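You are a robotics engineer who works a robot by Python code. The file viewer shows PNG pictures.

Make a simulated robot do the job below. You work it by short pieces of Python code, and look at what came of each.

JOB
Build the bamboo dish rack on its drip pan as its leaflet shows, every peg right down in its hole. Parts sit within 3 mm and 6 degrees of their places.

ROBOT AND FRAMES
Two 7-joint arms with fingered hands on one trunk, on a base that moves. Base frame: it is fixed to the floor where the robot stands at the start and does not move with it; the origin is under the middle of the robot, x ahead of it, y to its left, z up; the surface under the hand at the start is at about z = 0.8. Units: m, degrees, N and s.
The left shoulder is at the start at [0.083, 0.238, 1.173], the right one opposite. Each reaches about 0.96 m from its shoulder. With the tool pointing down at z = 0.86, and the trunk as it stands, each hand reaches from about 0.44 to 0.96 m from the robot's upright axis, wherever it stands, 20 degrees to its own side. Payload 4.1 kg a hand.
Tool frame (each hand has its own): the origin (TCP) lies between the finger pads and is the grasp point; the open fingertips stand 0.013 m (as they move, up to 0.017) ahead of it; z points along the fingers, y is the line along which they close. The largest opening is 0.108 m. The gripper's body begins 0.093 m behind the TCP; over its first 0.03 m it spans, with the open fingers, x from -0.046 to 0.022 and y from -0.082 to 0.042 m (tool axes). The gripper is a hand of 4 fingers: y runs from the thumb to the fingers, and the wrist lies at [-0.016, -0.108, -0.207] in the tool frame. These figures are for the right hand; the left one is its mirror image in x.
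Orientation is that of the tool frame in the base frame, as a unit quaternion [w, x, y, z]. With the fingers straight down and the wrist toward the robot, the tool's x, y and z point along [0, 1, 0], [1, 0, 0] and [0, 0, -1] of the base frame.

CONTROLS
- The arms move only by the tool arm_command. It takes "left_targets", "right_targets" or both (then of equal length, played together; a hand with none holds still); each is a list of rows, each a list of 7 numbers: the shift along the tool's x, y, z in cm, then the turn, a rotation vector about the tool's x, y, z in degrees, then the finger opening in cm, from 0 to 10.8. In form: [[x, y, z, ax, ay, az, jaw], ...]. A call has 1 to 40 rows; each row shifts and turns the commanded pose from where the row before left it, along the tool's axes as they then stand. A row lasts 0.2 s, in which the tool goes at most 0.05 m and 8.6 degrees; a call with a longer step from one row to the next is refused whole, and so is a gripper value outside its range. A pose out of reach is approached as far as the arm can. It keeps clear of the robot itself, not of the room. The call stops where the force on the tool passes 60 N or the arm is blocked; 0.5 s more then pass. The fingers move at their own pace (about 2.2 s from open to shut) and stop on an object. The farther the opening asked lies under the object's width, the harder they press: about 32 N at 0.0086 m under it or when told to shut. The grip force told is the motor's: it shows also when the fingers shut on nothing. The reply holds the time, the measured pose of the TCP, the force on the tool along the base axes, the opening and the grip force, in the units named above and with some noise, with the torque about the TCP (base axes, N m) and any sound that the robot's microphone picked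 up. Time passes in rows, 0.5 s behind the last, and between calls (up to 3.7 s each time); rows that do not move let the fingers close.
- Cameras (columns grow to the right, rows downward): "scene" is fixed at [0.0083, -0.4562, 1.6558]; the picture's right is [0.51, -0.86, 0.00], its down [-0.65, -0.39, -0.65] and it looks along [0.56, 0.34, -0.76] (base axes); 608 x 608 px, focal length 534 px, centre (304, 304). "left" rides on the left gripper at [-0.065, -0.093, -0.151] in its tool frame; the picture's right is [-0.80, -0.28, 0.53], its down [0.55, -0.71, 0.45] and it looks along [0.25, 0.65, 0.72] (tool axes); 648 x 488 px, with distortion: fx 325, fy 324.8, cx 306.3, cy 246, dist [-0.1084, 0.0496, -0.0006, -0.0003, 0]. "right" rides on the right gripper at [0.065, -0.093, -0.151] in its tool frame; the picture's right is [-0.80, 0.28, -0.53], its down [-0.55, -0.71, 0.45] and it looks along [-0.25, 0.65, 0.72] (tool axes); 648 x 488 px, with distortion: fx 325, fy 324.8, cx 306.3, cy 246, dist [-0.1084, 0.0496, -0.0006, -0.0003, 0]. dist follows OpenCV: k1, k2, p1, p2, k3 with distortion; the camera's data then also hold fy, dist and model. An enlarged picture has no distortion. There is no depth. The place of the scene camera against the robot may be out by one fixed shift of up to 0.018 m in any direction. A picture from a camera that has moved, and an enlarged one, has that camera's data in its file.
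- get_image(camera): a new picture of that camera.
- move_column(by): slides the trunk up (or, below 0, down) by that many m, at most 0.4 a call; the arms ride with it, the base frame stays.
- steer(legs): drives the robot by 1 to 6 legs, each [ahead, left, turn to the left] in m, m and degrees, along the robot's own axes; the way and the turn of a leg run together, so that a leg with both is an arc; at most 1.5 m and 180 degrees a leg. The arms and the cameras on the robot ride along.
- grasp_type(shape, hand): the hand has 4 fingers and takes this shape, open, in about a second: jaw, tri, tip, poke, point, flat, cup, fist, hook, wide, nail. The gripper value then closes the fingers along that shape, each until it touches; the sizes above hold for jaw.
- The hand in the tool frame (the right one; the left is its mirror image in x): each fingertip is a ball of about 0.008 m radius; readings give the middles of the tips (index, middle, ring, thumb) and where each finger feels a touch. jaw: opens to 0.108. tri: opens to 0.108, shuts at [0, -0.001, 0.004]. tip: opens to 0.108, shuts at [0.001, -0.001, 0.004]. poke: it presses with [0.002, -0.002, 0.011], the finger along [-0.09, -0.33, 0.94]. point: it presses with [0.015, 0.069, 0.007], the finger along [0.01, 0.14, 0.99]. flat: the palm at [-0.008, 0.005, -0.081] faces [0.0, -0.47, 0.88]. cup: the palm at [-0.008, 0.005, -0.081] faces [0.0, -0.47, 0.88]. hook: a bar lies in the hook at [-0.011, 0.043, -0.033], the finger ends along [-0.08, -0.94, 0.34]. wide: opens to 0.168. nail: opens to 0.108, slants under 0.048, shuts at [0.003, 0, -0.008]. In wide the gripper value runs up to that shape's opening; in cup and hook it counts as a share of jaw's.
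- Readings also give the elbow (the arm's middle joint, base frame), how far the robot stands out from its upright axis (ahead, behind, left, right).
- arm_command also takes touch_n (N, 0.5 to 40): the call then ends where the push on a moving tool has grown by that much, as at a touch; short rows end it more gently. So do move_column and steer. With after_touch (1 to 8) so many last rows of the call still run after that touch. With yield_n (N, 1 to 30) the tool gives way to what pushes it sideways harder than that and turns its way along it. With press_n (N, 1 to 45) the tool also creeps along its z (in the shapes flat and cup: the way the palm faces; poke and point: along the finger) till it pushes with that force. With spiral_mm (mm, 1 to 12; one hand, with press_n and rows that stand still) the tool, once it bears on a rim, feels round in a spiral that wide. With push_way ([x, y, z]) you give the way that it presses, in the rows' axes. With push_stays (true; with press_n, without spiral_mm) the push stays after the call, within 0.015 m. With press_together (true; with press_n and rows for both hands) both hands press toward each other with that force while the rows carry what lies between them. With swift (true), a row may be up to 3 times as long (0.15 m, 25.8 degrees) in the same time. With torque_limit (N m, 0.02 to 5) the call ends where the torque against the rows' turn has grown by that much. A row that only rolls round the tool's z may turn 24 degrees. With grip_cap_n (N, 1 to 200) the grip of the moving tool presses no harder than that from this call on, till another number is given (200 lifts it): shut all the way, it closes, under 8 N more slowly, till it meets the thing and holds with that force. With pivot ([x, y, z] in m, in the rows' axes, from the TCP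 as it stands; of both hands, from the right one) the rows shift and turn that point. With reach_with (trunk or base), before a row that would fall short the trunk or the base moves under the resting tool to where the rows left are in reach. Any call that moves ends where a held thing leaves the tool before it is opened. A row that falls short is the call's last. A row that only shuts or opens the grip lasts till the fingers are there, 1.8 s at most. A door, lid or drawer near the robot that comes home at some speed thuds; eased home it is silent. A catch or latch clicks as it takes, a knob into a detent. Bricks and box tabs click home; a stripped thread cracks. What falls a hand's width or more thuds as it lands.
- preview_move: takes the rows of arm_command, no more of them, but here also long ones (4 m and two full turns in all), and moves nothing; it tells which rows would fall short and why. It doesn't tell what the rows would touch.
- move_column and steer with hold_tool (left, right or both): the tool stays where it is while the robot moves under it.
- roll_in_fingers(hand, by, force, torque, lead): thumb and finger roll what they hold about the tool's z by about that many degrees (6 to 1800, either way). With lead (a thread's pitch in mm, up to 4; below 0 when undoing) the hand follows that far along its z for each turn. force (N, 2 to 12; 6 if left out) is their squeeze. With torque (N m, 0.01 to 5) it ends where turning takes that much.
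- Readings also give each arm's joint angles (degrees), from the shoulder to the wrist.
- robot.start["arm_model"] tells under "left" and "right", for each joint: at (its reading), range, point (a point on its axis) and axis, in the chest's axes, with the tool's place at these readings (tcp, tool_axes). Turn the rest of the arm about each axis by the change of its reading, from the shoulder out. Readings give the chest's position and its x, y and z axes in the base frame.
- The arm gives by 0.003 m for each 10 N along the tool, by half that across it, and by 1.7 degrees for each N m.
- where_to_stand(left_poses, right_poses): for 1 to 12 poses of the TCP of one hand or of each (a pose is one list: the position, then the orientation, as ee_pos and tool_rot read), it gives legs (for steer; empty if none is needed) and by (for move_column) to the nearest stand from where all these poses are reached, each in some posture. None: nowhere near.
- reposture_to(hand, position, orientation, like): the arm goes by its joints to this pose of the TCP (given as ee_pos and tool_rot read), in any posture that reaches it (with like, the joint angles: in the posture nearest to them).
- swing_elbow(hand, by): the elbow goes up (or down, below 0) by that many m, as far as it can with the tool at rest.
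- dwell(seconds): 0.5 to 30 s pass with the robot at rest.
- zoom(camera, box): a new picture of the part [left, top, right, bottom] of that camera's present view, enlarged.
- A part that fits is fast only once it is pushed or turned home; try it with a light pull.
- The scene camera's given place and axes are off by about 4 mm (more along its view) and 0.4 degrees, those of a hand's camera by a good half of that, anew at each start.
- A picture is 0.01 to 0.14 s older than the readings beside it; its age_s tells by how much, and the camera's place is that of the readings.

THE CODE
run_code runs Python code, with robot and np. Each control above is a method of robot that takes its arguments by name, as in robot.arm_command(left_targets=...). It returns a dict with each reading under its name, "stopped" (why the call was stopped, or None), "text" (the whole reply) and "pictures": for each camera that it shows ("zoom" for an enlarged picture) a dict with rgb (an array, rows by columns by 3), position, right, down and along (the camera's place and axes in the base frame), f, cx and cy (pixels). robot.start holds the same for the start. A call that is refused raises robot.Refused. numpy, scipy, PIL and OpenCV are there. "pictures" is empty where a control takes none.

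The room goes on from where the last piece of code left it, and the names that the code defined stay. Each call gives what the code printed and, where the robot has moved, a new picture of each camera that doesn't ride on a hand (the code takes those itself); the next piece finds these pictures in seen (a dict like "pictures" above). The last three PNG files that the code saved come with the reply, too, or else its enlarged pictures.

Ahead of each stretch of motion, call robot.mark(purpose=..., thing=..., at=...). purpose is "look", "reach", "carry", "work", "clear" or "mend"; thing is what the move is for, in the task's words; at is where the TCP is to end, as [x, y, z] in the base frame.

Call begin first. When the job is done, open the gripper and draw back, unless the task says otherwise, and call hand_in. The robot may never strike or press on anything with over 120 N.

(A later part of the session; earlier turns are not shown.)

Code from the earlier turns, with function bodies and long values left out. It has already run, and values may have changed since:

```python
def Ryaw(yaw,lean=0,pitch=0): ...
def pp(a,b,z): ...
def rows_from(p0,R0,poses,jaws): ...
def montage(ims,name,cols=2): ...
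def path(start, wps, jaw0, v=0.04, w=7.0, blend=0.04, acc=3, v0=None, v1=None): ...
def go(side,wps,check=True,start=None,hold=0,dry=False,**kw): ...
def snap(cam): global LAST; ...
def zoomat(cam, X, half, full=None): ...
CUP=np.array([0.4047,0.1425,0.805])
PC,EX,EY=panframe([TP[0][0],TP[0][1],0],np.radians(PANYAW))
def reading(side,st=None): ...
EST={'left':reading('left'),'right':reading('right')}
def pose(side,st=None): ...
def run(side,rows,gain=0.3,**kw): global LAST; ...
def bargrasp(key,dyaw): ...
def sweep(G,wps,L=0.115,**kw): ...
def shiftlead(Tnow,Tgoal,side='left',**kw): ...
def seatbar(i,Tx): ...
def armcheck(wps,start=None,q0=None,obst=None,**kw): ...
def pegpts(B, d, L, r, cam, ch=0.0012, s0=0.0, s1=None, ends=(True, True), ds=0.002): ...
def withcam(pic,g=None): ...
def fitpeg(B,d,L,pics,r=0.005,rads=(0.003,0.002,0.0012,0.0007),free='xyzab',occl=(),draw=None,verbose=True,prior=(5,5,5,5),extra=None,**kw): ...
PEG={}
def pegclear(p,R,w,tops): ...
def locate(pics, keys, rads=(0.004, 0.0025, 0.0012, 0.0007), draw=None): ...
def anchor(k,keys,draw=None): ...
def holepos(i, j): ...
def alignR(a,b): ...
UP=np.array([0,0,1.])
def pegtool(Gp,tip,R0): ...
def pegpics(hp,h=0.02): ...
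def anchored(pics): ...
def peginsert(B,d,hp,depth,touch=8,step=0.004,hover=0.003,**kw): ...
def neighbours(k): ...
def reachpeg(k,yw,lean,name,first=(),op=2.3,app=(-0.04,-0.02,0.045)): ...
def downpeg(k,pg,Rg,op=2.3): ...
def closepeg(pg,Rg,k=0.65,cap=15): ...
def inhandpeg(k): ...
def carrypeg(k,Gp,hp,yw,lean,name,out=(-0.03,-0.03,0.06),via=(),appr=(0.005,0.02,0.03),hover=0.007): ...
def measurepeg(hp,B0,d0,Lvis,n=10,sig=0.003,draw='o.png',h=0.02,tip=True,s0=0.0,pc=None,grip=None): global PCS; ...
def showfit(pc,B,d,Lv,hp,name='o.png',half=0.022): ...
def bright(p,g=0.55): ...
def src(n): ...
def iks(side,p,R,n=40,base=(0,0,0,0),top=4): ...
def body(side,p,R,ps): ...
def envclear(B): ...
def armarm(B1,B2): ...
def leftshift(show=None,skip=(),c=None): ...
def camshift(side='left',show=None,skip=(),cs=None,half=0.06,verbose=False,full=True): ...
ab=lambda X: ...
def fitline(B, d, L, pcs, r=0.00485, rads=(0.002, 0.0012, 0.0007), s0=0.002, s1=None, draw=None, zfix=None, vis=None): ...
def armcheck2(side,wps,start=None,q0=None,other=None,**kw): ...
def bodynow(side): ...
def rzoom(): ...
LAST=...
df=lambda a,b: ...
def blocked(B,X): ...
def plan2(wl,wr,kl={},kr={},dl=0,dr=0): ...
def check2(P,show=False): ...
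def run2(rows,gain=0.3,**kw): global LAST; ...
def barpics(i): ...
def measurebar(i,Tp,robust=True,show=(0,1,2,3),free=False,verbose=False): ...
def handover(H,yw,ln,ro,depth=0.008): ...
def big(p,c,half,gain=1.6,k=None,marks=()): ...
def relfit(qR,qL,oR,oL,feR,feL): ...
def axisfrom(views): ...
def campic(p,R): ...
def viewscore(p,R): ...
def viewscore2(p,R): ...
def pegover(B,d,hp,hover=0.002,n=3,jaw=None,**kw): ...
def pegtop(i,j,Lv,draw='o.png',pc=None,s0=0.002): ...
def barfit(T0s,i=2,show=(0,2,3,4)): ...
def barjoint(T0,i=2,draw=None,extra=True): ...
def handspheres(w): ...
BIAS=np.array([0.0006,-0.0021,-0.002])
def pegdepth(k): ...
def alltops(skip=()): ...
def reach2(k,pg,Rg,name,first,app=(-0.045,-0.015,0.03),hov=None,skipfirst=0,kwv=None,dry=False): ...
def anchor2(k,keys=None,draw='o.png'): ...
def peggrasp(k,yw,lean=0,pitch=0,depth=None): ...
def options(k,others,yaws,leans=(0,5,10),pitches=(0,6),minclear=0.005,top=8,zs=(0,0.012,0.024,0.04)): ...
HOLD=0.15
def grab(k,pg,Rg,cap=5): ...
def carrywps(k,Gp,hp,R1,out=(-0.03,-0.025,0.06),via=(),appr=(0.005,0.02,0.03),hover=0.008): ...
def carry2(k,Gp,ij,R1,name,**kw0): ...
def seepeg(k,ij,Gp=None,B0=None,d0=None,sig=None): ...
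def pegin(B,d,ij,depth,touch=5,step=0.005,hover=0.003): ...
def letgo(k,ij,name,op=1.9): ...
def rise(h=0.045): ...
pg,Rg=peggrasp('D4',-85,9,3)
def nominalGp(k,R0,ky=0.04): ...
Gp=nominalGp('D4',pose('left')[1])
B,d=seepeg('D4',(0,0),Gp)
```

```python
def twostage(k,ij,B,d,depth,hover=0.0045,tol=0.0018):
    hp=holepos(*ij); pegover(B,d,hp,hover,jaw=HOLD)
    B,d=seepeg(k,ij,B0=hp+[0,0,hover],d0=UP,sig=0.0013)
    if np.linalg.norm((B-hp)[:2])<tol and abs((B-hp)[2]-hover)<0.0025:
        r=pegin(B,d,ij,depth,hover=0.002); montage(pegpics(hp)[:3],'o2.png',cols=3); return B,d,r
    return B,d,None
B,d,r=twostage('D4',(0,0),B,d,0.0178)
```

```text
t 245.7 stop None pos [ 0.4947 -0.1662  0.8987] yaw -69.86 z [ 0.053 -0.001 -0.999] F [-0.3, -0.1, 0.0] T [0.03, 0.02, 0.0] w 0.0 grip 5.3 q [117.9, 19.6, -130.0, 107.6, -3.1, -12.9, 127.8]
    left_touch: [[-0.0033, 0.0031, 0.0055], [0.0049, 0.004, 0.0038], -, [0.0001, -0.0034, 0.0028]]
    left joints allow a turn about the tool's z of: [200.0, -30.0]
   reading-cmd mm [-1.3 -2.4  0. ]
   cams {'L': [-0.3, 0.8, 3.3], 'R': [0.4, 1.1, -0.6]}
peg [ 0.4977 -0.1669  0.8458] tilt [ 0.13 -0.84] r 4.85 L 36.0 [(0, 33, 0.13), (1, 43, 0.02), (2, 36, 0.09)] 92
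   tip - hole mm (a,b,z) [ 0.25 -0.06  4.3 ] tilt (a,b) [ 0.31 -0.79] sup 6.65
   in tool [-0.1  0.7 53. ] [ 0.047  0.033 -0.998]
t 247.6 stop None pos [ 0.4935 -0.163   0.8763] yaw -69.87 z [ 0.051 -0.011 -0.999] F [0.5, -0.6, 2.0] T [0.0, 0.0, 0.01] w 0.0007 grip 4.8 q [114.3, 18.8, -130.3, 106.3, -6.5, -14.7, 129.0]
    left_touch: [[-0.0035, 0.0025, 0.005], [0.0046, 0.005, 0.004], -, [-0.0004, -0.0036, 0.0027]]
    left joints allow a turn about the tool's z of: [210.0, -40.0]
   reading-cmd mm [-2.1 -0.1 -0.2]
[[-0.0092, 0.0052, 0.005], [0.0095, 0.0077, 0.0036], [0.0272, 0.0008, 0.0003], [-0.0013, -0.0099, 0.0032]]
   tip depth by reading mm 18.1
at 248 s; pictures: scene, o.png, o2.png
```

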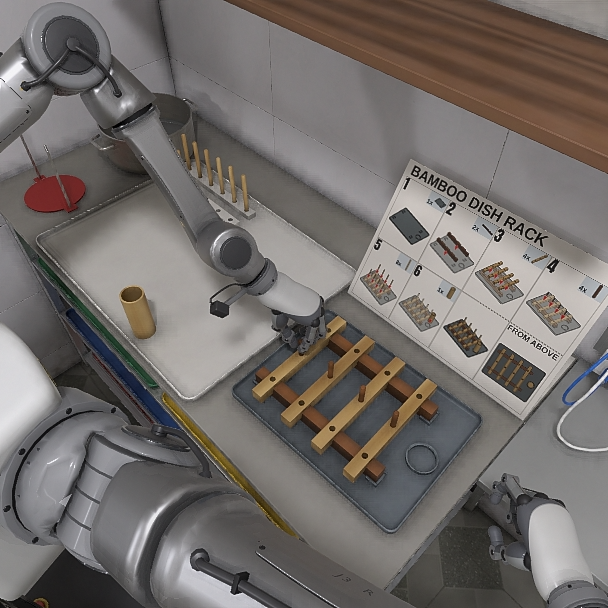

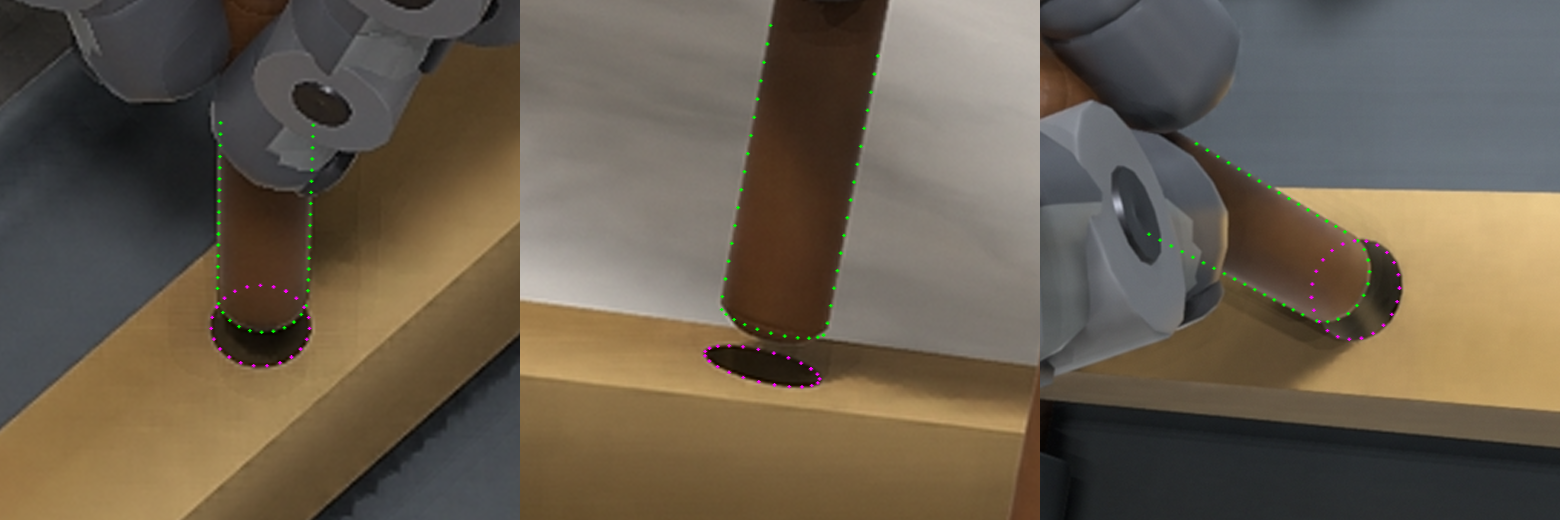

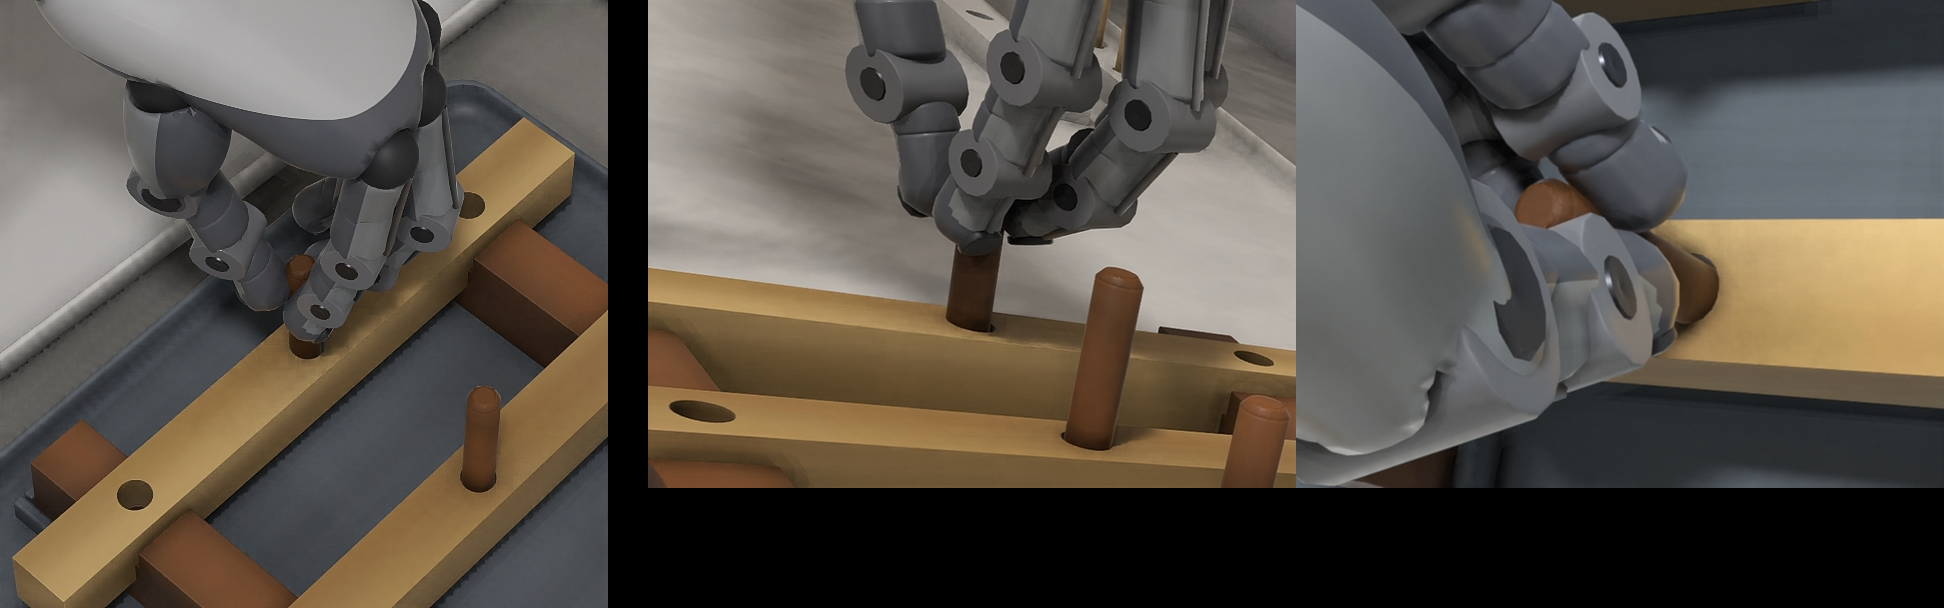

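```python
L=letgo('D4',(0,0),'fourth short dark peg')
qB=np.array([80,50,-110,50,-10,50,70.])
rem=['B1','B2','B3','B4','F5','B5','F6','B6']
for n,k in enumerate(rem):
    options(k,[PEG[j] for j in rem[n+1:]]+[np.array([0,0,0.])],range(-90,31,10),leans=(0,),pitches=(0,),zs=(0,0.015,0.03),top=12)
```

```text
t 248.9 stop None pos [ 0.4925 -0.1625  0.8751] yaw -69.87 z [ 0.051 -0.011 -0.999] F [0.5, 0.0, -0.7] T [0.01, 0.01, -0.02] w 0.0193 grip 0.2 q [114.2, 18.6, -130.3, 106.2, -6.4, -14.7, 129.1]
    left_mean force: [0.18, -0.21, 0.94]
    right_mean force: [-0.3, 0.35, 0.12]
    left joints allow a turn about the tool's z of: [210.0, -40.0]
   reading-cmd mm [-3.1  0.4 -1.4]
   cams {'L': [0.7, -0.1, 3.7], 'R': [0.3, 1.1, -0.6]}
peg [ 0.4974 -0.1669  0.8415] tilt [-0.06  0.39] r 4.85 L 41.3 [(0, 49, 0.14), (1, 34, 0.12), (2, 44, 0.08)] 99
B1 -70 0 0 13.2 31 [  84.   39. -100.   35.  -28.   61.  104.]
B1 -60 0 0 17.1 41 [  86.   44. -102.   45.  -31.   51.  116.]
B1 -50 0 0 21.4 40 [  88.   46. -107.   52.  -33.   41.  129.]
B1 -40 0 0 23.3 30 [  94.   47. -117.   59.  -31.   32.  141.]
B1 -30 0 0 18.0 17 [ 101.   46. -130.   64.  -26.   23.  152.]
B1 -80 0 0 9.8 15 [  83.   32. -103.   20.  -23.   74.   92.]
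B1 -20 0 0 12.8 5 [ 107.   42. -142.   68.  -20.   15.  162.]
B2 -60 0 0 17.1 32 [  83.   43. -101.   37.  -29.   56.  111.]
B2 -50 0 0 21.4 42 [  85.   47. -104.   46.  -32.   46.  123.]
B2 -40 0 0 23.3 36 [  90.   49. -111.   53.  -32.   37.  136.]
B2 -30 0 0 18.0 23 [  96.   49. -124.   59.  -29.   28.  147.]
B2 -70 0 0 13.2 18 [  82.   37. -101.   23.  -25.   69.   98.]
B2 -20 0 0 12.8 10 [ 103.   46. -137.   64.  -24.   20.  159.]
B3 -50 0 0 21.4 32 [  83.   46. -102.   37.  -30.   53.  117.]
B3 -40 0 0 23.3 41 [  86.   49. -106.   45.  -32.   43.  130.]
B3 -30 0 0 18.0 29 [  91.   51. -117.   52.  -30.   34.  143.]
B3 -60 0 0 17.1 19 [  81.   41. -101.   24.  -25.   64.  104.]
B3 -20 0 0 12.8 16 [  98.   49. -131.   58.  -26.   25.  155.]
B3 -10 0 0 8.0 3 [ 105.   45. -144.   62.  -21.   19.  166.]
B4 -40 0 0 23.3 30 [  82.   48. -103.   35.  -31.   50.  123.]
B4 -30 0 0 18.0 35 [  86.   51. -110.   43.  -32.   40.  137.]
B4 -20 0 0 12.8 23 [  93.   51. -123.   50.  -28.   31.  149.]
B4 -50 0 0 21.4 17 [  80.   42. -102.   22.  -25.   61.  109.]
B4 -10 0 0 8.0 10 [  99.   49. -137.   55.  -24.   24.  162.]
F5 -30 0 0 10.2 38 [  85.   60. -109.   52.  -33.   39.  134.]
F5 -40 0 0 9.7 41 [  81.   58. -103.   45.  -31.   48.  121.]
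F5 -20 0 0 12.1 26 [  92.   60. -121.   58.  -31.   30.  146.]
F5 -10 0 0 8.0 12 [  99.   58. -135.   63.  -28.   22.  159.]
B5 -20 0 0 12.8 28 [  87.   51. -115.   40.  -30.   38.  144.]
B5 -30 0 0 18.0 26 [  82.   49. -104.   31.  -31.   48.  130.]
B5 -40 0 0 23.3 12 [  80.   42. -108.   16.  -20.   60.  114.]
B5 -10 0 0 8.0 15 [  93.   51. -130.   46.  -26.   30.  157.]
F6 -20 0 0 12.2 32 [  86.   60. -114.   48.  -31.   37.  140.]
F6 30 0 0 14.2 44 [  87.   60. -103.   79.   65.  -53.   83.]
F6 -30 0 0 10.2 37 [  81.   58. -104.   41.  -31.   46.  127.]
F6 -40 0 0 9.7 26 [  78.   54. -101.   31.  -27.   56.  114.]
F6 -10 0 0 12.0 19 [  93.   60. -127.   54.  -29.   28.  153.]
F6 0 0 0 10.3 6 [ 100.   57. -141.   58.  -26.   22.  166.]
B6 -10 0 0 1289.2 22 [  86.   50. -120.   34.  -28.   38.  150.]
B6 -20 0 0 1290.8 19 [  81.   47. -106.   23.  -31.   48.  136.]
B6 0 0 0 1287.9 8 [  93.   49. -135.   40.  -24.   31.  164.]
at 249 s; pictures: scene, o.png
```

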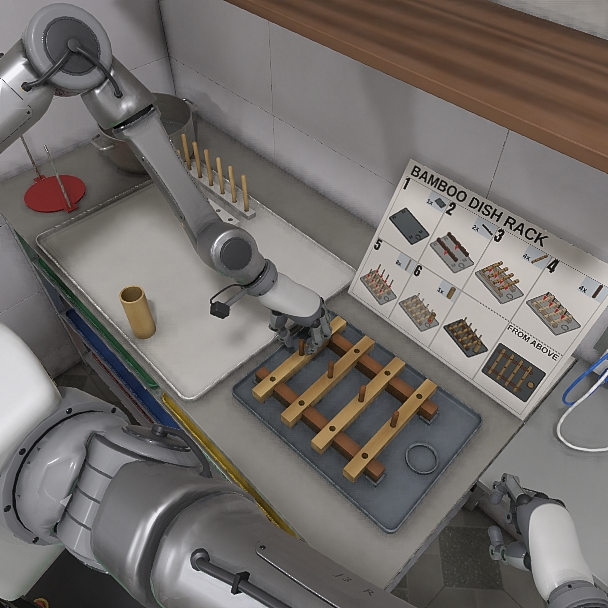

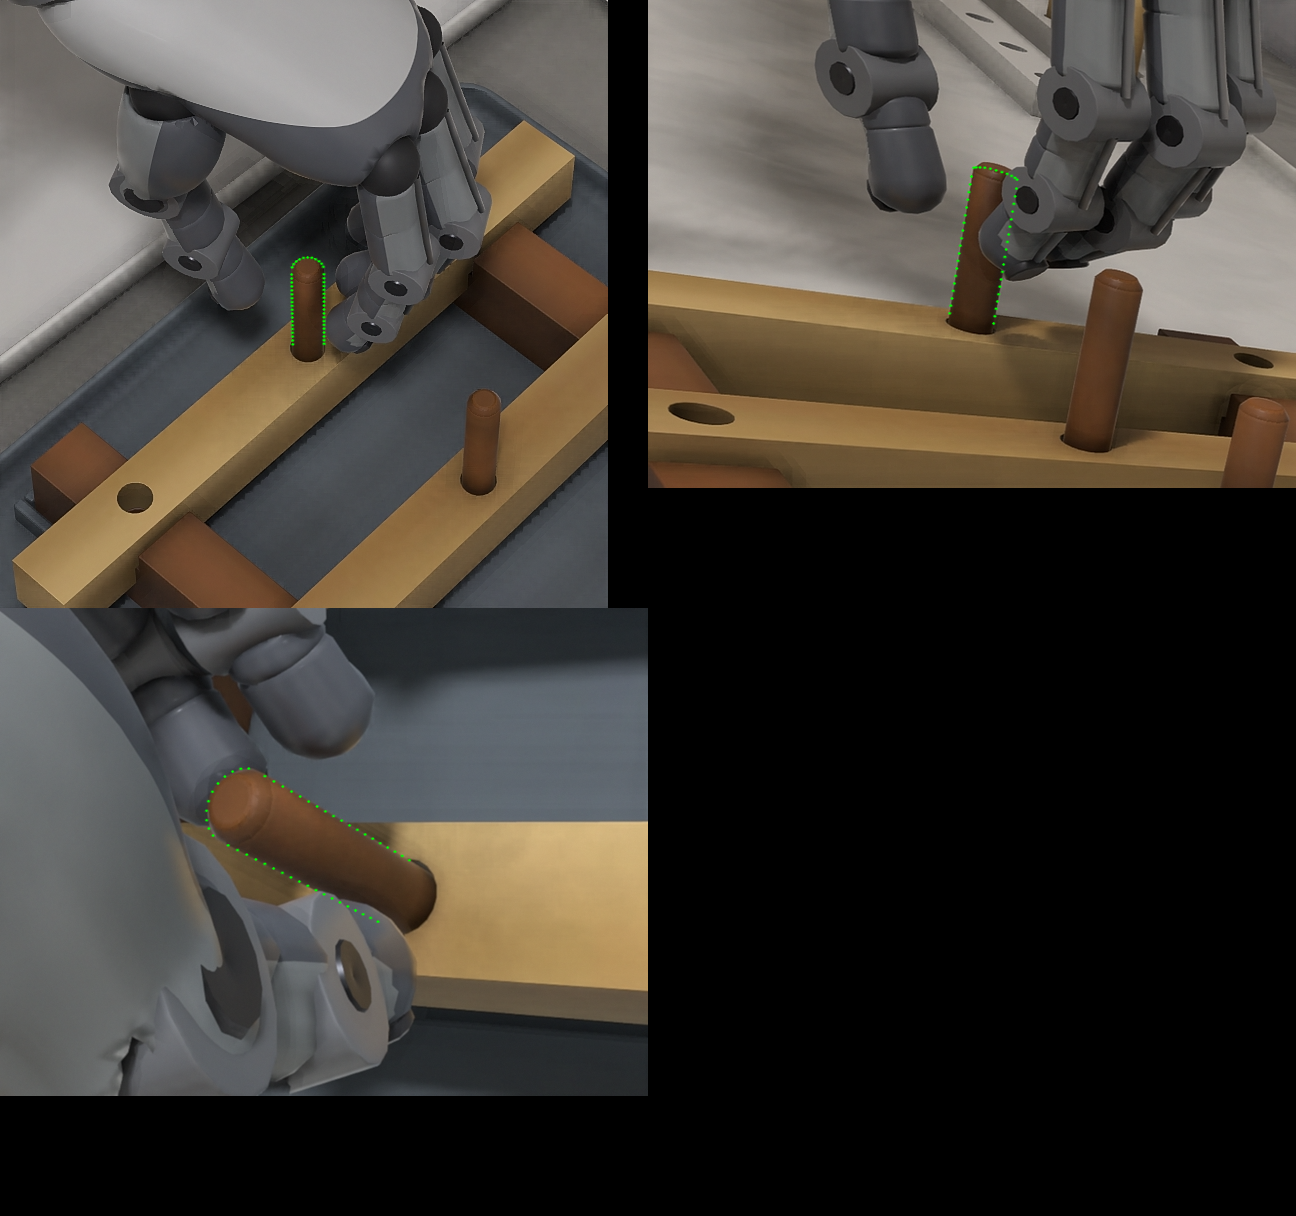

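```python
pg,Rg=peggrasp('B1',-50)
reach2('B1',pg,Rg,'first long light peg',rise(),app=(-0.035,-0.035,0.02),skipfirst=2,kwv=dict(v=0.04,w=6.5,blend=[0.018,0.045]))
anchor2('B1'); print(LAST['left_fingertips'])
```

```text
clear [  3.  11.  28.  47.  80. 116. 154. 192. 176. 138. 101.  67.  37.  21.  12.  11.]
16 rows; joint margin 11 end q [  94.   45. -122.   56.  -15.   36.  121.] {'cup': 0.187, 'rod': 0.242, 'pot': 0.213, 'shelf': 0.099}
t 252.5 stop None pos [0.7987 0.1761 0.9373] yaw -49.87 z [ 0.003 -0.003 -1.   ] F [-0.1, 0.7, -0.4] T [-0.01, 0.02, -0.02] w 0.0174 grip 0.1 q [97.7, 45.4, -129.8, 60.9, -4.1, 32.1, 113.8]
    left joints allow a turn about the tool's z of: [30.0, -30.0]
   reading-cmd mm [-3.   0.4 -1.1]
   rows 16 err mm [-0.89  0.11 -0.33] deg [-0.05 -0.06  0.04]
camera shift mm [ 2.1  -2.53 -0.5 ] n 535 med 0.14
true - read [ 1.2 -0.5  1.5] true - est [-0.9 -0.3  0.7]
[[-0.0082, 0.0159, 0.0036], [0.0104, 0.0165, 0.0036], [0.0271, 0.0172, 0.0002], [0.0, -0.0171, 0.0029]]
at 252 s; pictures: scene, o.png
```

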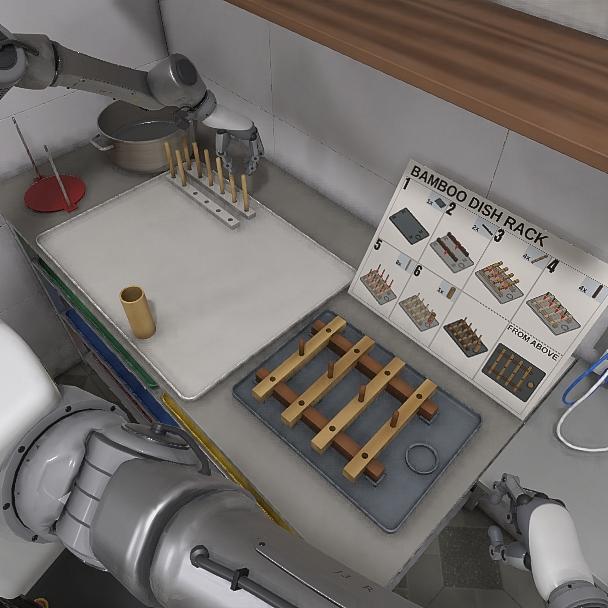

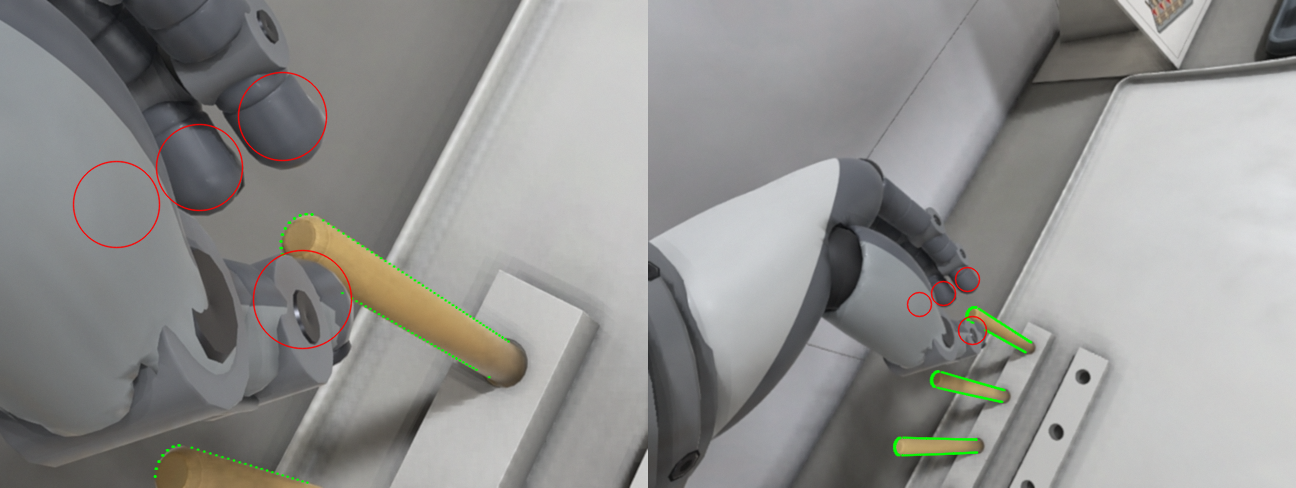

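```python
rr=robot.get_image(camera='left'); l=rr['pictures']['left']; p,R=reading('left')
print((R.T@(np.array(l['position'])-p)*1e3).round(1), rr.get('left_ee_pos'), p)
r=grab('B1',pg,Rg)
```

```text
[ -64.5  -94.6 -151.6] None [0.7987 0.1761 0.9373]
t 255.1 stop None pos [0.7998 0.1764 0.9074] yaw -49.87 z [ 0.  0. -1.] F [0.5, -0.4, -1.3] T [0.02, -0.02, 0.0] w 0.004 grip 4.9 q [94.5, 44.0, -128.9, 59.0, -3.6, 31.1, 112.1]
    left_mean force: [0.11, -0.37, -0.14]
    left_touch: [[-0.0029, 0.0028, 0.0039], [0.0052, 0.0047, 0.0041], -, [0.0012, -0.0036, 0.0025]]
    right_mean force: [0.45, 0.14, -0.03]
    left joints allow a turn about the tool's z of: [30.0, -30.0]
   reading-cmd mm [-1.9  0.7 -2. ]
[[-0.0072, 0.005, 0.0043], [0.0094, 0.0093, 0.0043], [0.0274, 0.0013, 0.0008], [-0.0013, -0.0097, 0.0016]]
at 255 s; pictures: scene, o.png
```

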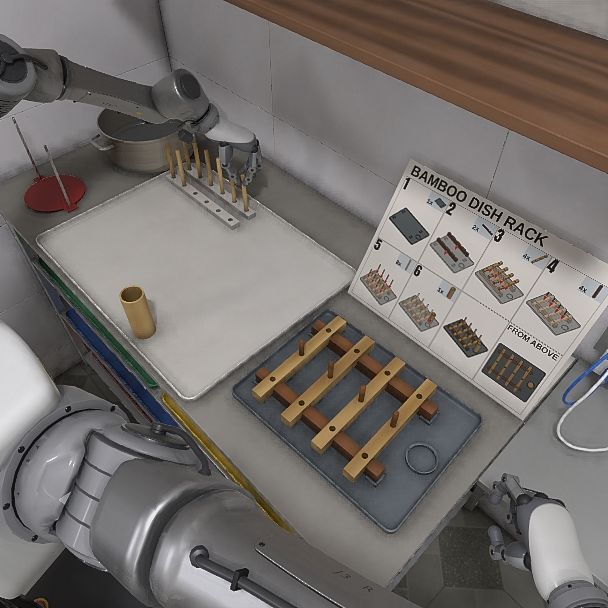

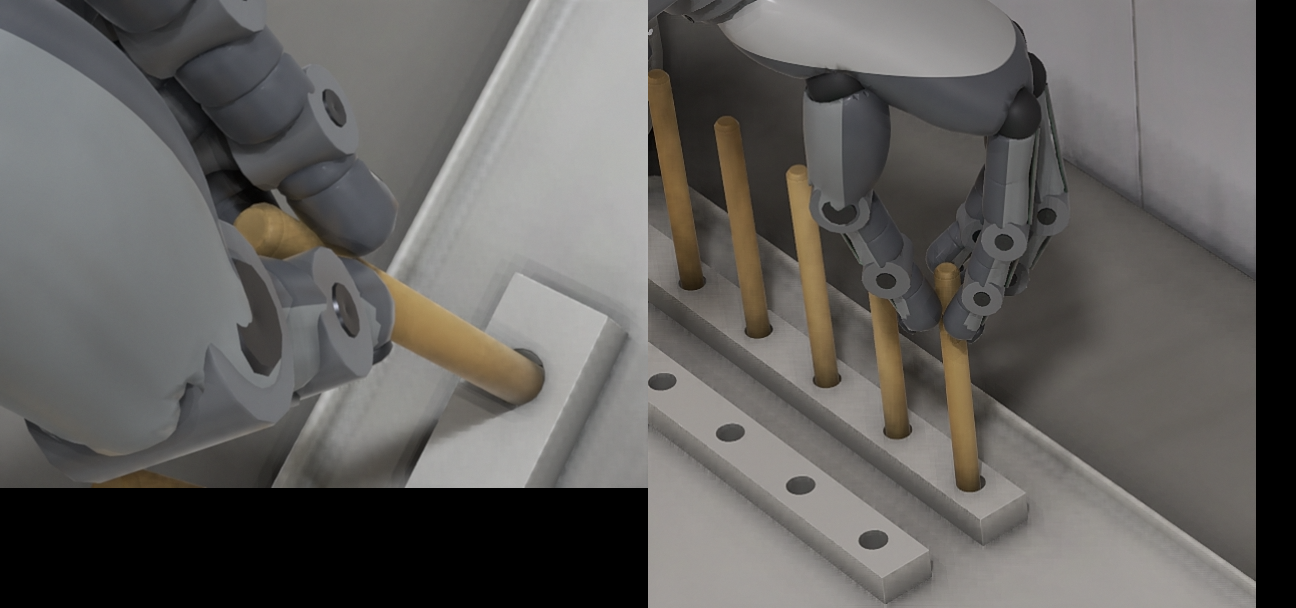

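```python
def anchor2(k,keys=None,draw='o.png'):
    l=snap('left'); la=zoomat('left',PEG[k]-[0,0,0.01],0.045,l); sh=locate([la,l],keys or neighbours(k),draw=draw)
    p,R=reading('left'); pc_=(np.array(l['position'])+np.array(la['position']))/2-R@np.array([-0.065,-0.093,-0.151]); t=pc_+sh+R@BIAS
    print('true - read',((t-p)*1e3).round(1),'true - est',((t-EST['left'][0])*1e3).round(1)); EST['left']=(t,EST['left'][1])
def longcarry(k,ij,yw,name,out=(-0.025,-0.03,0.07),ky=0.04,dry=False):
    p0,R0=pose('left'); Gp=nominalGp(k,R0,ky); R1=Ryaw(yw); hp=holepos(*ij); pH,RH=pegtool(Gp,hp+[0,0,0.009],R1)
    bv=max((1.5-ij[0])*0.07+0.09,0.19); v=pp(0.078*ij[1],bv,0.89)-RH@Gp[0]
    kw0=dict(out=out,via=[(v,RH,HOLD)],appr=EY*0.025+[0,0,0.026],hover=0.009)
    if dry:
        wps,kw=carrywps(k,Gp,hp,R1,**kw0); armcheck(wps,obst={'cup':(CUP,0.915,0.024)},**kw); go('left',wps,dry=True,**kw); return
    carry2(k,Gp,ij,R1,name,**kw0); return seepeg(k,ij,Gp)
longcarry('B1',(3,1),-55,'',dry=True)
B,d=longcarry('B1',(3,1),-55,'first long light peg, to the far hole of the fourth crossbar')
```

```text
21 rows; joint margin 10 end q [ 136.  -13. -137.   73.   42.    6.  133.] {'cup': 0.24, 'shelf': 0.073}
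21 left hand would fall short: row 16 (row 16: the arm would meet the robot's body; short by 0.005 m and 0.0 degrees; another posture of the arm reaches the last pose; with reach_with the robot looks for a place from which the rows are in reach)
left fingertips at the last pose, as now bent (base frame): [[0.522, -0.396, 0.949], [0.538, -0.39, 0.949], [0.548, -0.373, 0.952], [0.519, -0.38, 0.951]]
clear 0.0223 0.033
NOT RUN left hand would fall short: row 16 (row 16: the arm would meet the robot's body; short by 0.005 m and 0.0 degrees; another posture of the arm reaches the last pose; with reach_with the robot looks for a place from which the rows are in reach)
left fingertips at the last pose, as now bent (base frame): [[0.522, -0.396, 0.949], [0.538, -0.39, 0.949], [0.548, -0.373, 0.952], [0.519, -0.38, 0.951]]
Traceback (most recent call last):
  File "code173", line 14, in <module>
    B,d=longcarry('B1',(3,1),-55,'first long light peg, to the far hole of the fourth crossbar')
        ~~~~~~~~~^^^^^^^^^^^^^^^^^^^^^^^^^^^^^^^^^^^^^^^^^^^^^^^^^^^^^^^^^^^^^^^^^^^^^^^^^^^^^^^
  File "code173", line 12, in longcarry
    carry2(k,Gp,ij,R1,name,**kw0); return seepeg(k,ij,Gp)
    ~~~~~~^^^^^^^^^^^^^^^^^^^^^^^
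  File "code163", line 7, in carry2
    r=go('left',wps,**kw); LEFTP.remove(k); print(r['left_fingertips']); return r
  File "code29", line 39, in go
    if 'every row is in reach' not in t: print('NOT RUN',t); raise RuntimeError('reach')
                                                             ^^^^^^^^^^^^^^^^^^^^^^^^^^^
RuntimeError: reach
at 255 s; pictures: scene
```

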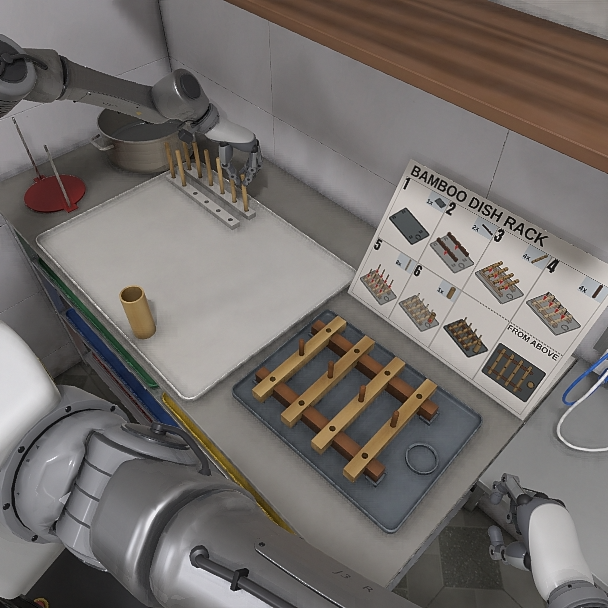

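```python
def longwps(k,ij,yw,out=(-0.025,-0.03,0.07),ky=0.04,ywv=None):
    p0,R0=pose('left'); Gp=nominalGp(k,R0,ky); R1=Ryaw(yw); hp=holepos(*ij); pH,RH=pegtool(Gp,hp+[0,0,0.009],R1)
    Rv=RH if ywv is None else pegtool(Gp,hp,Ryaw(ywv))[1]
    bv=max((1.5-ij[0])*0.07+0.09,0.19); v=pp(0.078*ij[1],bv,0.89)-Rv@Gp[0]
    return Gp,R1,dict(out=out,via=[(v,Rv,HOLD)],appr=EY*0.025+[0,0,0.026],hover=0.009)
def trylong(k,ij,yw,**k_):
    Gp,R1,kw0=longwps(k,ij,yw,**k_); wps,kw=carrywps(k,Gp,holepos(*ij),R1,**kw0); poses,js=path(pose('left'),wps,HOLD,**kw)
    poses=poses+[(poses[-1][0]-[0,0,z],poses[-1][1]) for z in (0.012,0.024,0.036)]
    t=robot.preview_move(left_targets=rows_from(*pose('left'),poses,[HOLD]*len(poses)))['text'].split('\n')[0]; print(ij,yw,k_,t[:150]); 
    armcheck(wps,obst={'cup':(CUP,0.915,0.024)},**kw); return 'every row' in t
for ij in ((3,1),(3,-1)):
    for yw in (-95,-80,-68,-40,-25): trylong('B1',ij,yw)
```

```text
(3, 1) -95 {} every row is in reach
21 rows; joint margin 16 end q [ 106.   -7. -109.   42.  -19.   41.  125.] {'cup': 0.245, 'shelf': 0.069}
(3, 1) -80 {} every row is in reach
21 rows; joint margin 17 end q [ 116.   -6. -121.   55.   -8.   25.  138.] {'cup': 0.242, 'shelf': 0.073}
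(3, 1) -68 {} every row is in reach
21 rows; joint margin 15 end q [ 125.   -8. -130.   64.   10.   14.  142.] {'cup': 0.241, 'shelf': 0.073}
(3, 1) -40 {} left hand would fall short: row 15 (row 15: the arm would meet the robot's body; short by 0.009 m and 0.0 degrees; another posture of the arm reaches 
21 rows; joint margin 5 end q [ 131.  -11. -119.   78.   82.  -25.   95.] {'cup': 0.239, 'shelf': 0.074}
(3, 1) -25 {} every row is in reach
21 rows; joint margin 0 end q [ 126.  -12. -110.   75.   81.  -44.  101.] {'cup': 0.239, 'shelf': 0.074}
(3, -1) -95 {} every row is in reach
23 rows; joint margin 20 end q [ 122.    1. -114.   84.  -10.   12.  132.] {'cup': 0.149, 'shelf': 0.075}
(3, -1) -80 {} left hand would fall short: row 20 (row 20: the arm would meet the robot's body; short by 0.009 m and 0.0 degrees; another posture of the arm reaches 
23 rows; joint margin 20 end q [ 131.   -1. -119.   93.   10.   -2.  132.] {'cup': 0.148, 'shelf': 0.075}
(3, -1) -68 {} left hand would fall short: row 19 (row 19: the arm would meet the robot's body; short by 0.01 m and 0.0 degrees; another posture of the arm reaches t
23 rows; joint margin 12 end q [ 136.   -3. -119.   99.   27.  -12.  129.] {'cup': 0.147, 'shelf': 0.075}
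(3, -1) -40 {} left hand would fall short: row 18 (row 18: the arm would meet the robot's body; short by 0.016 m and 0.0 degrees; another posture of the arm reaches 
23 rows; joint margin 2 end q [ 136.   -6. -108.  103.   60.  -39.  123.] {'cup': 0.148, 'shelf': 0.075}
(3, -1) -25 {} left hand would fall short: row 18 (row 18: the arm would meet the robot's body; short by 0.029 m and 0.0 degrees; another posture of the arm reaches 
23 rows; joint margin -1 end q [ 134.   -8. -102.  101.   70.  -54.  126.] {'cup': 0.149, 'shelf': 0.075}
at 255 s; pictures: scene
```

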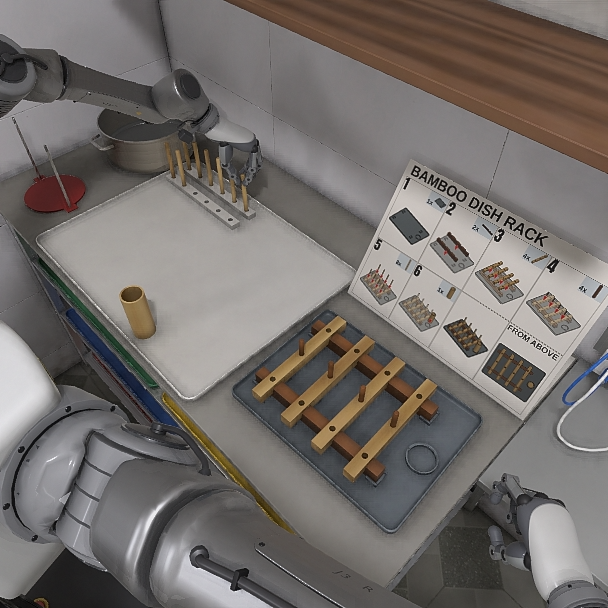

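```python
def longcarry(k,ij,yw,name,**k_):
    Gp,R1,kw0=longwps(k,ij,yw,**k_); carry2(k,Gp,ij,R1,name,**kw0); return seepeg(k,ij,Gp)
B,d=longcarry('B1',(3,1),-84,'first long light peg, to the far hole of the fourth crossbar')
```

```text
clear 0.0223 0.033
t 259.8 stop None pos [ 0.5263 -0.3875  0.9529] yaw -83.92 z [ 0.004 -0.038 -0.999] F [-0.4, 0.2, 0.5] T [0.0, -0.01, 0.02] w 0.0001 grip 5.1 q [113.9, -5.2, -118.4, 53.9, -9.6, 26.7, 134.4]
    left_touch: [[-0.0028, 0.002, 0.0037], [0.0067, 0.0038, 0.0039], -, [0.0007, -0.0035, 0.0028]]
    left joints allow a turn about the tool's z of: [30.0, 0.0]
   reading-cmd mm [-0.2 -0.2 -2.6]
   rows 21 err mm [-0.06 -0.07 -0.77] deg [0.03 0.   0.02]
[[-0.0093, 0.0042, 0.0052], [0.0106, 0.008, 0.005], [0.0273, -0.0003, 0.0014], [-0.0011, -0.0096, 0.0034]]
   cams {'L': [-1.5, -0.6, 0.9], 'R': [-0.0, 1.2, 0.1]}
peg [ 0.5312 -0.3871  0.852 ] tilt [-0.74 -1.31] r 4.85 L 70.0 [(0, 77, 0.21), (1, 77, 0.14), (2, 76, 0.11)] 153
   tip - hole mm (a,b,z) [ 4.28  1.99 10.5 ] tilt (a,b) [-0.45 -1.43] sup 6.87
   in tool [  4.9  -3.8 100.8] [-0.015  0.059 -0.998]
at 260 s; pictures: scene, o.png
```

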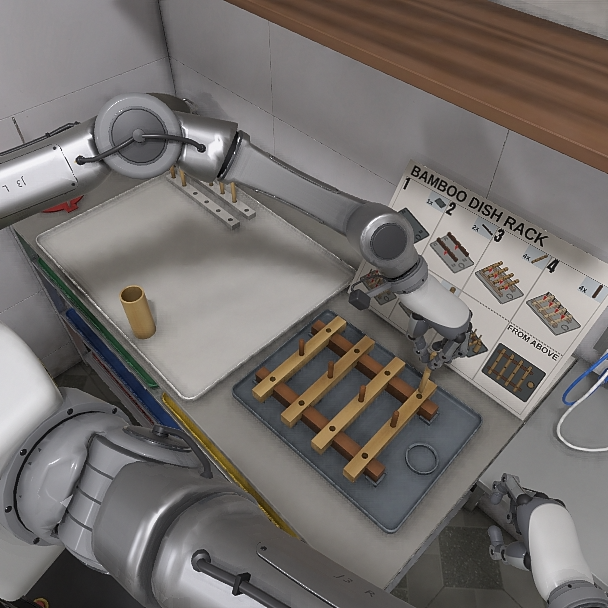

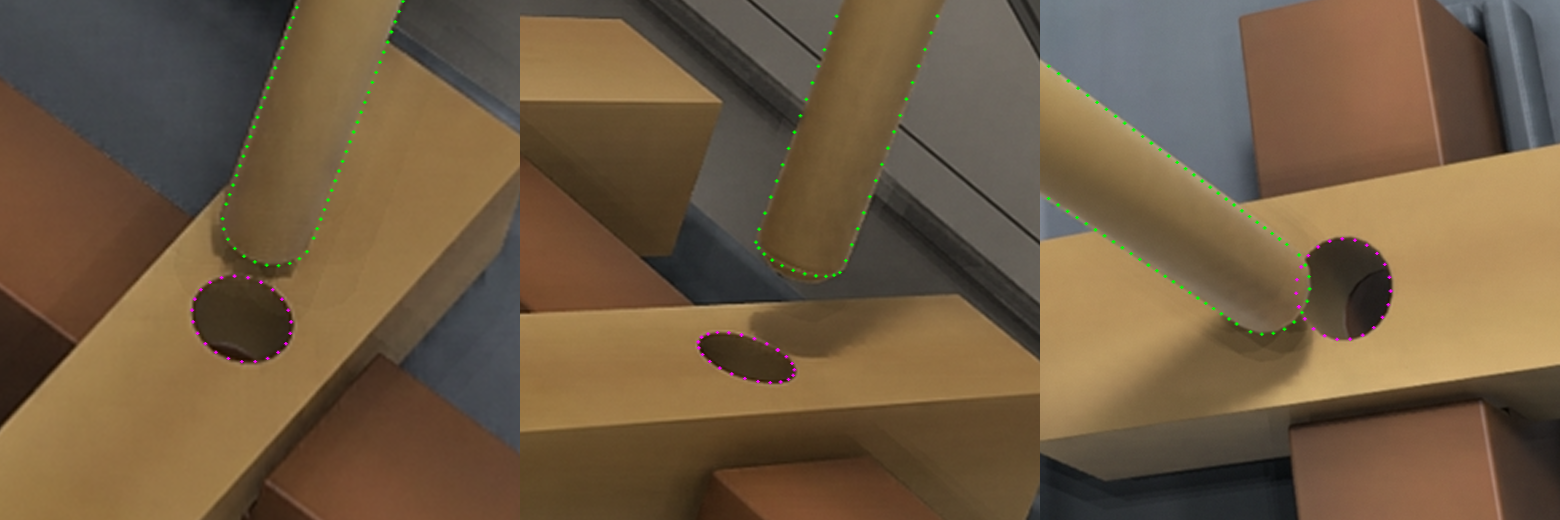

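```python
B,d,r=twostage('B1',(3,1),B,d,0.027)
```

```text
t 260.9 stop None pos [ 0.5225 -0.3863  0.9479] yaw -83.89 z [-0.011 -0.061 -0.998] F [-0.4, 0.2, 0.2] T [-0.01, 0.01, 0.01] w 0.0001 grip 4.9 q [111.6, -4.2, -116.0, 54.9, -13.1, 25.6, 135.4]
    left_touch: [[-0.0036, 0.0017, 0.0041], [0.0055, 0.0038, 0.0035], -, [0.0008, -0.0028, 0.003]]
    left joints allow a turn about the tool's z of: [30.0, -10.0]
   reading-cmd mm [-0.7 -0.3 -0.8]
   cams {'L': [-1.8, 0.0, 1.1], 'R': [-0.1, 1.3, 0.1]}
peg [ 0.5259 -0.3883  0.8453] tilt [ 0.21 -0.11] r 4.85 L 70.0 [(0, 77, 0.13), (1, 77, 0.1), (2, 76, 0.12)] 185
   tip - hole mm (a,b,z) [-0.59 -0.33  3.84] tilt (a,b) [ 0.23 -0.06] sup 7.15
   in tool [  5.   -3.7 102.4] [-0.014  0.061 -0.998]
t 263.2 stop None pos [ 0.5231 -0.3865  0.9163] yaw -83.78 z [-0.006 -0.068 -0.998] F [0.3, 0.7, 0.1] T [0.0, 0.02, -0.02] w 0.0006 grip 4.4 q [108.3, -5.6, -116.7, 53.8, -13.6, 23.7, 133.8]
    left_touch: [[-0.0036, 0.0019, 0.0043], [0.0066, 0.004, 0.0041], -, [0.001, -0.004, 0.0034]]
    left joints allow a turn about the tool's z of: [30.0, -10.0]
   reading-cmd mm [-0.3 -0.9 -1.6]
[[-0.0073, 0.004, 0.005], [0.0106, 0.008, 0.005], [0.0273, -0.0003, 0.0014], [-0.0011, -0.0096, 0.0034]]
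   tip depth by reading mm 27.8
at 263 s; pictures: scene, o.png, o2.png
```

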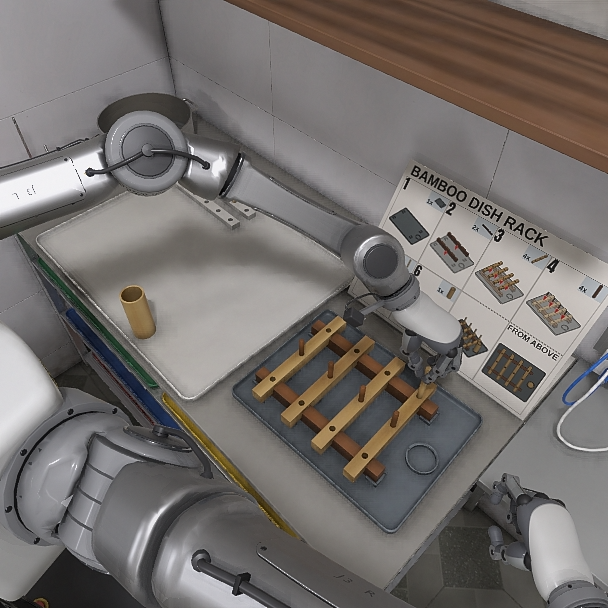

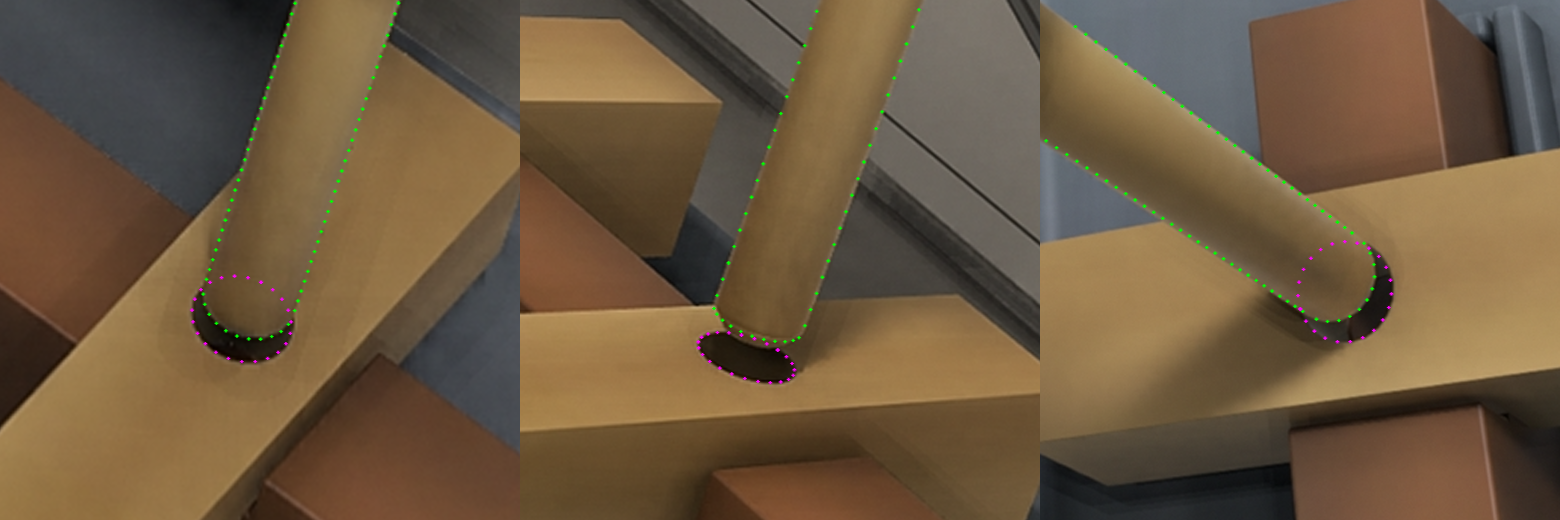

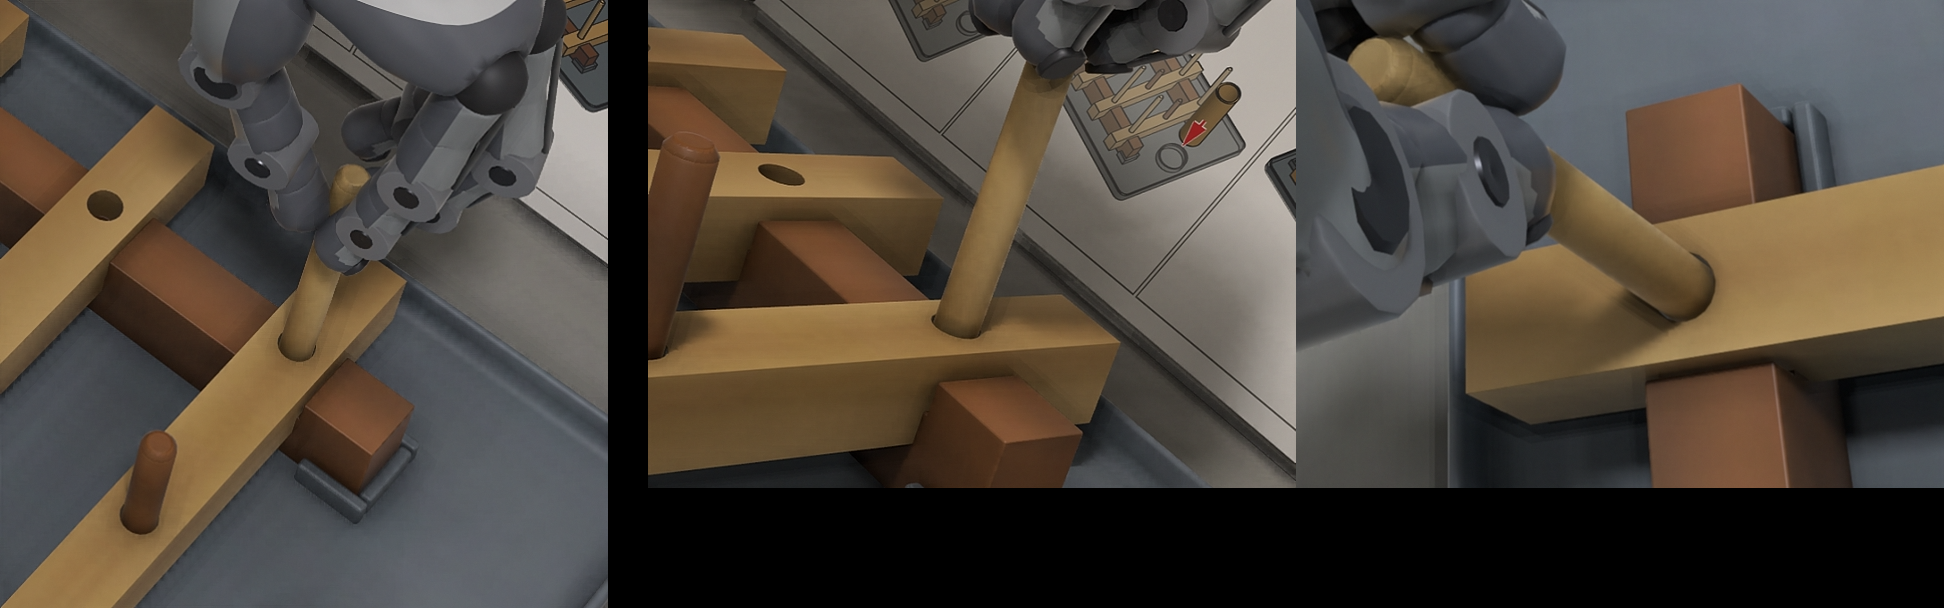

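```python
p0,R0=pose('left'); z0=reading('left')[0][2]
r=run('left',rows_from(p0,R0,[(p0-[0,0,z],R0) for z in np.arange(1,9)*0.0015],[HOLD]*8),gain=0,touch_n=2.0); print(r['left_fingertips'],'went',round((z0-reading('left')[0][2])*1e3,1))
top,L=pegtop(3,1,0.089-(z0-reading('left')[0][2]))
```

```text
t 264.3 stop stopped in row 3 (left hand): the force on the tool changed by as much as was asked; the commanded pose now lies on the row's line, as far along as the tool got pos [ 0.5236 -0.3859  0.9155] yaw -83.78 z [-0.006 -0.068 -0.998] F [-1.0, 0.6, 1.2] T [0.0, 0.0, -0.01] w 0.0 grip 5.1 q [108.3, -5.6, -116.8, 54.0, -13.6, 23.4, 133.8]
    left_touch: [[-0.003, 0.002, 0.0032], [0.0063, 0.0034, 0.0041], -, [0.0009, -0.0037, 0.0037]]
    left joints allow a turn about the tool's z of: [30.0, -10.0]
    stopped in row 3 (left hand): the force on the tool changed by as much as was asked; the commanded pose now lies on the row's line, as far along as the tool got
   reading-cmd mm [ 0.2 -0.3  9.6]
[[-0.0073, 0.004, 0.005], [0.0099, 0.0079, 0.0038], [0.0273, -0.0003, 0.0014], [-0.0011, -0.0096, 0.0034]] went 0.8
   cams {'L': [-2.6, -0.0, 1.6], 'R': [-0.0, 1.3, 0.0]}
peg [ 0.5264 -0.3881  0.8415] tilt [-0.25 -0.27] r 4.85 L 86.3 [(0, 58, 0.09), (1, 60, 0.09), (2, 54, 0.18)] 132
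at 264 s; pictures: scene, o.png
```

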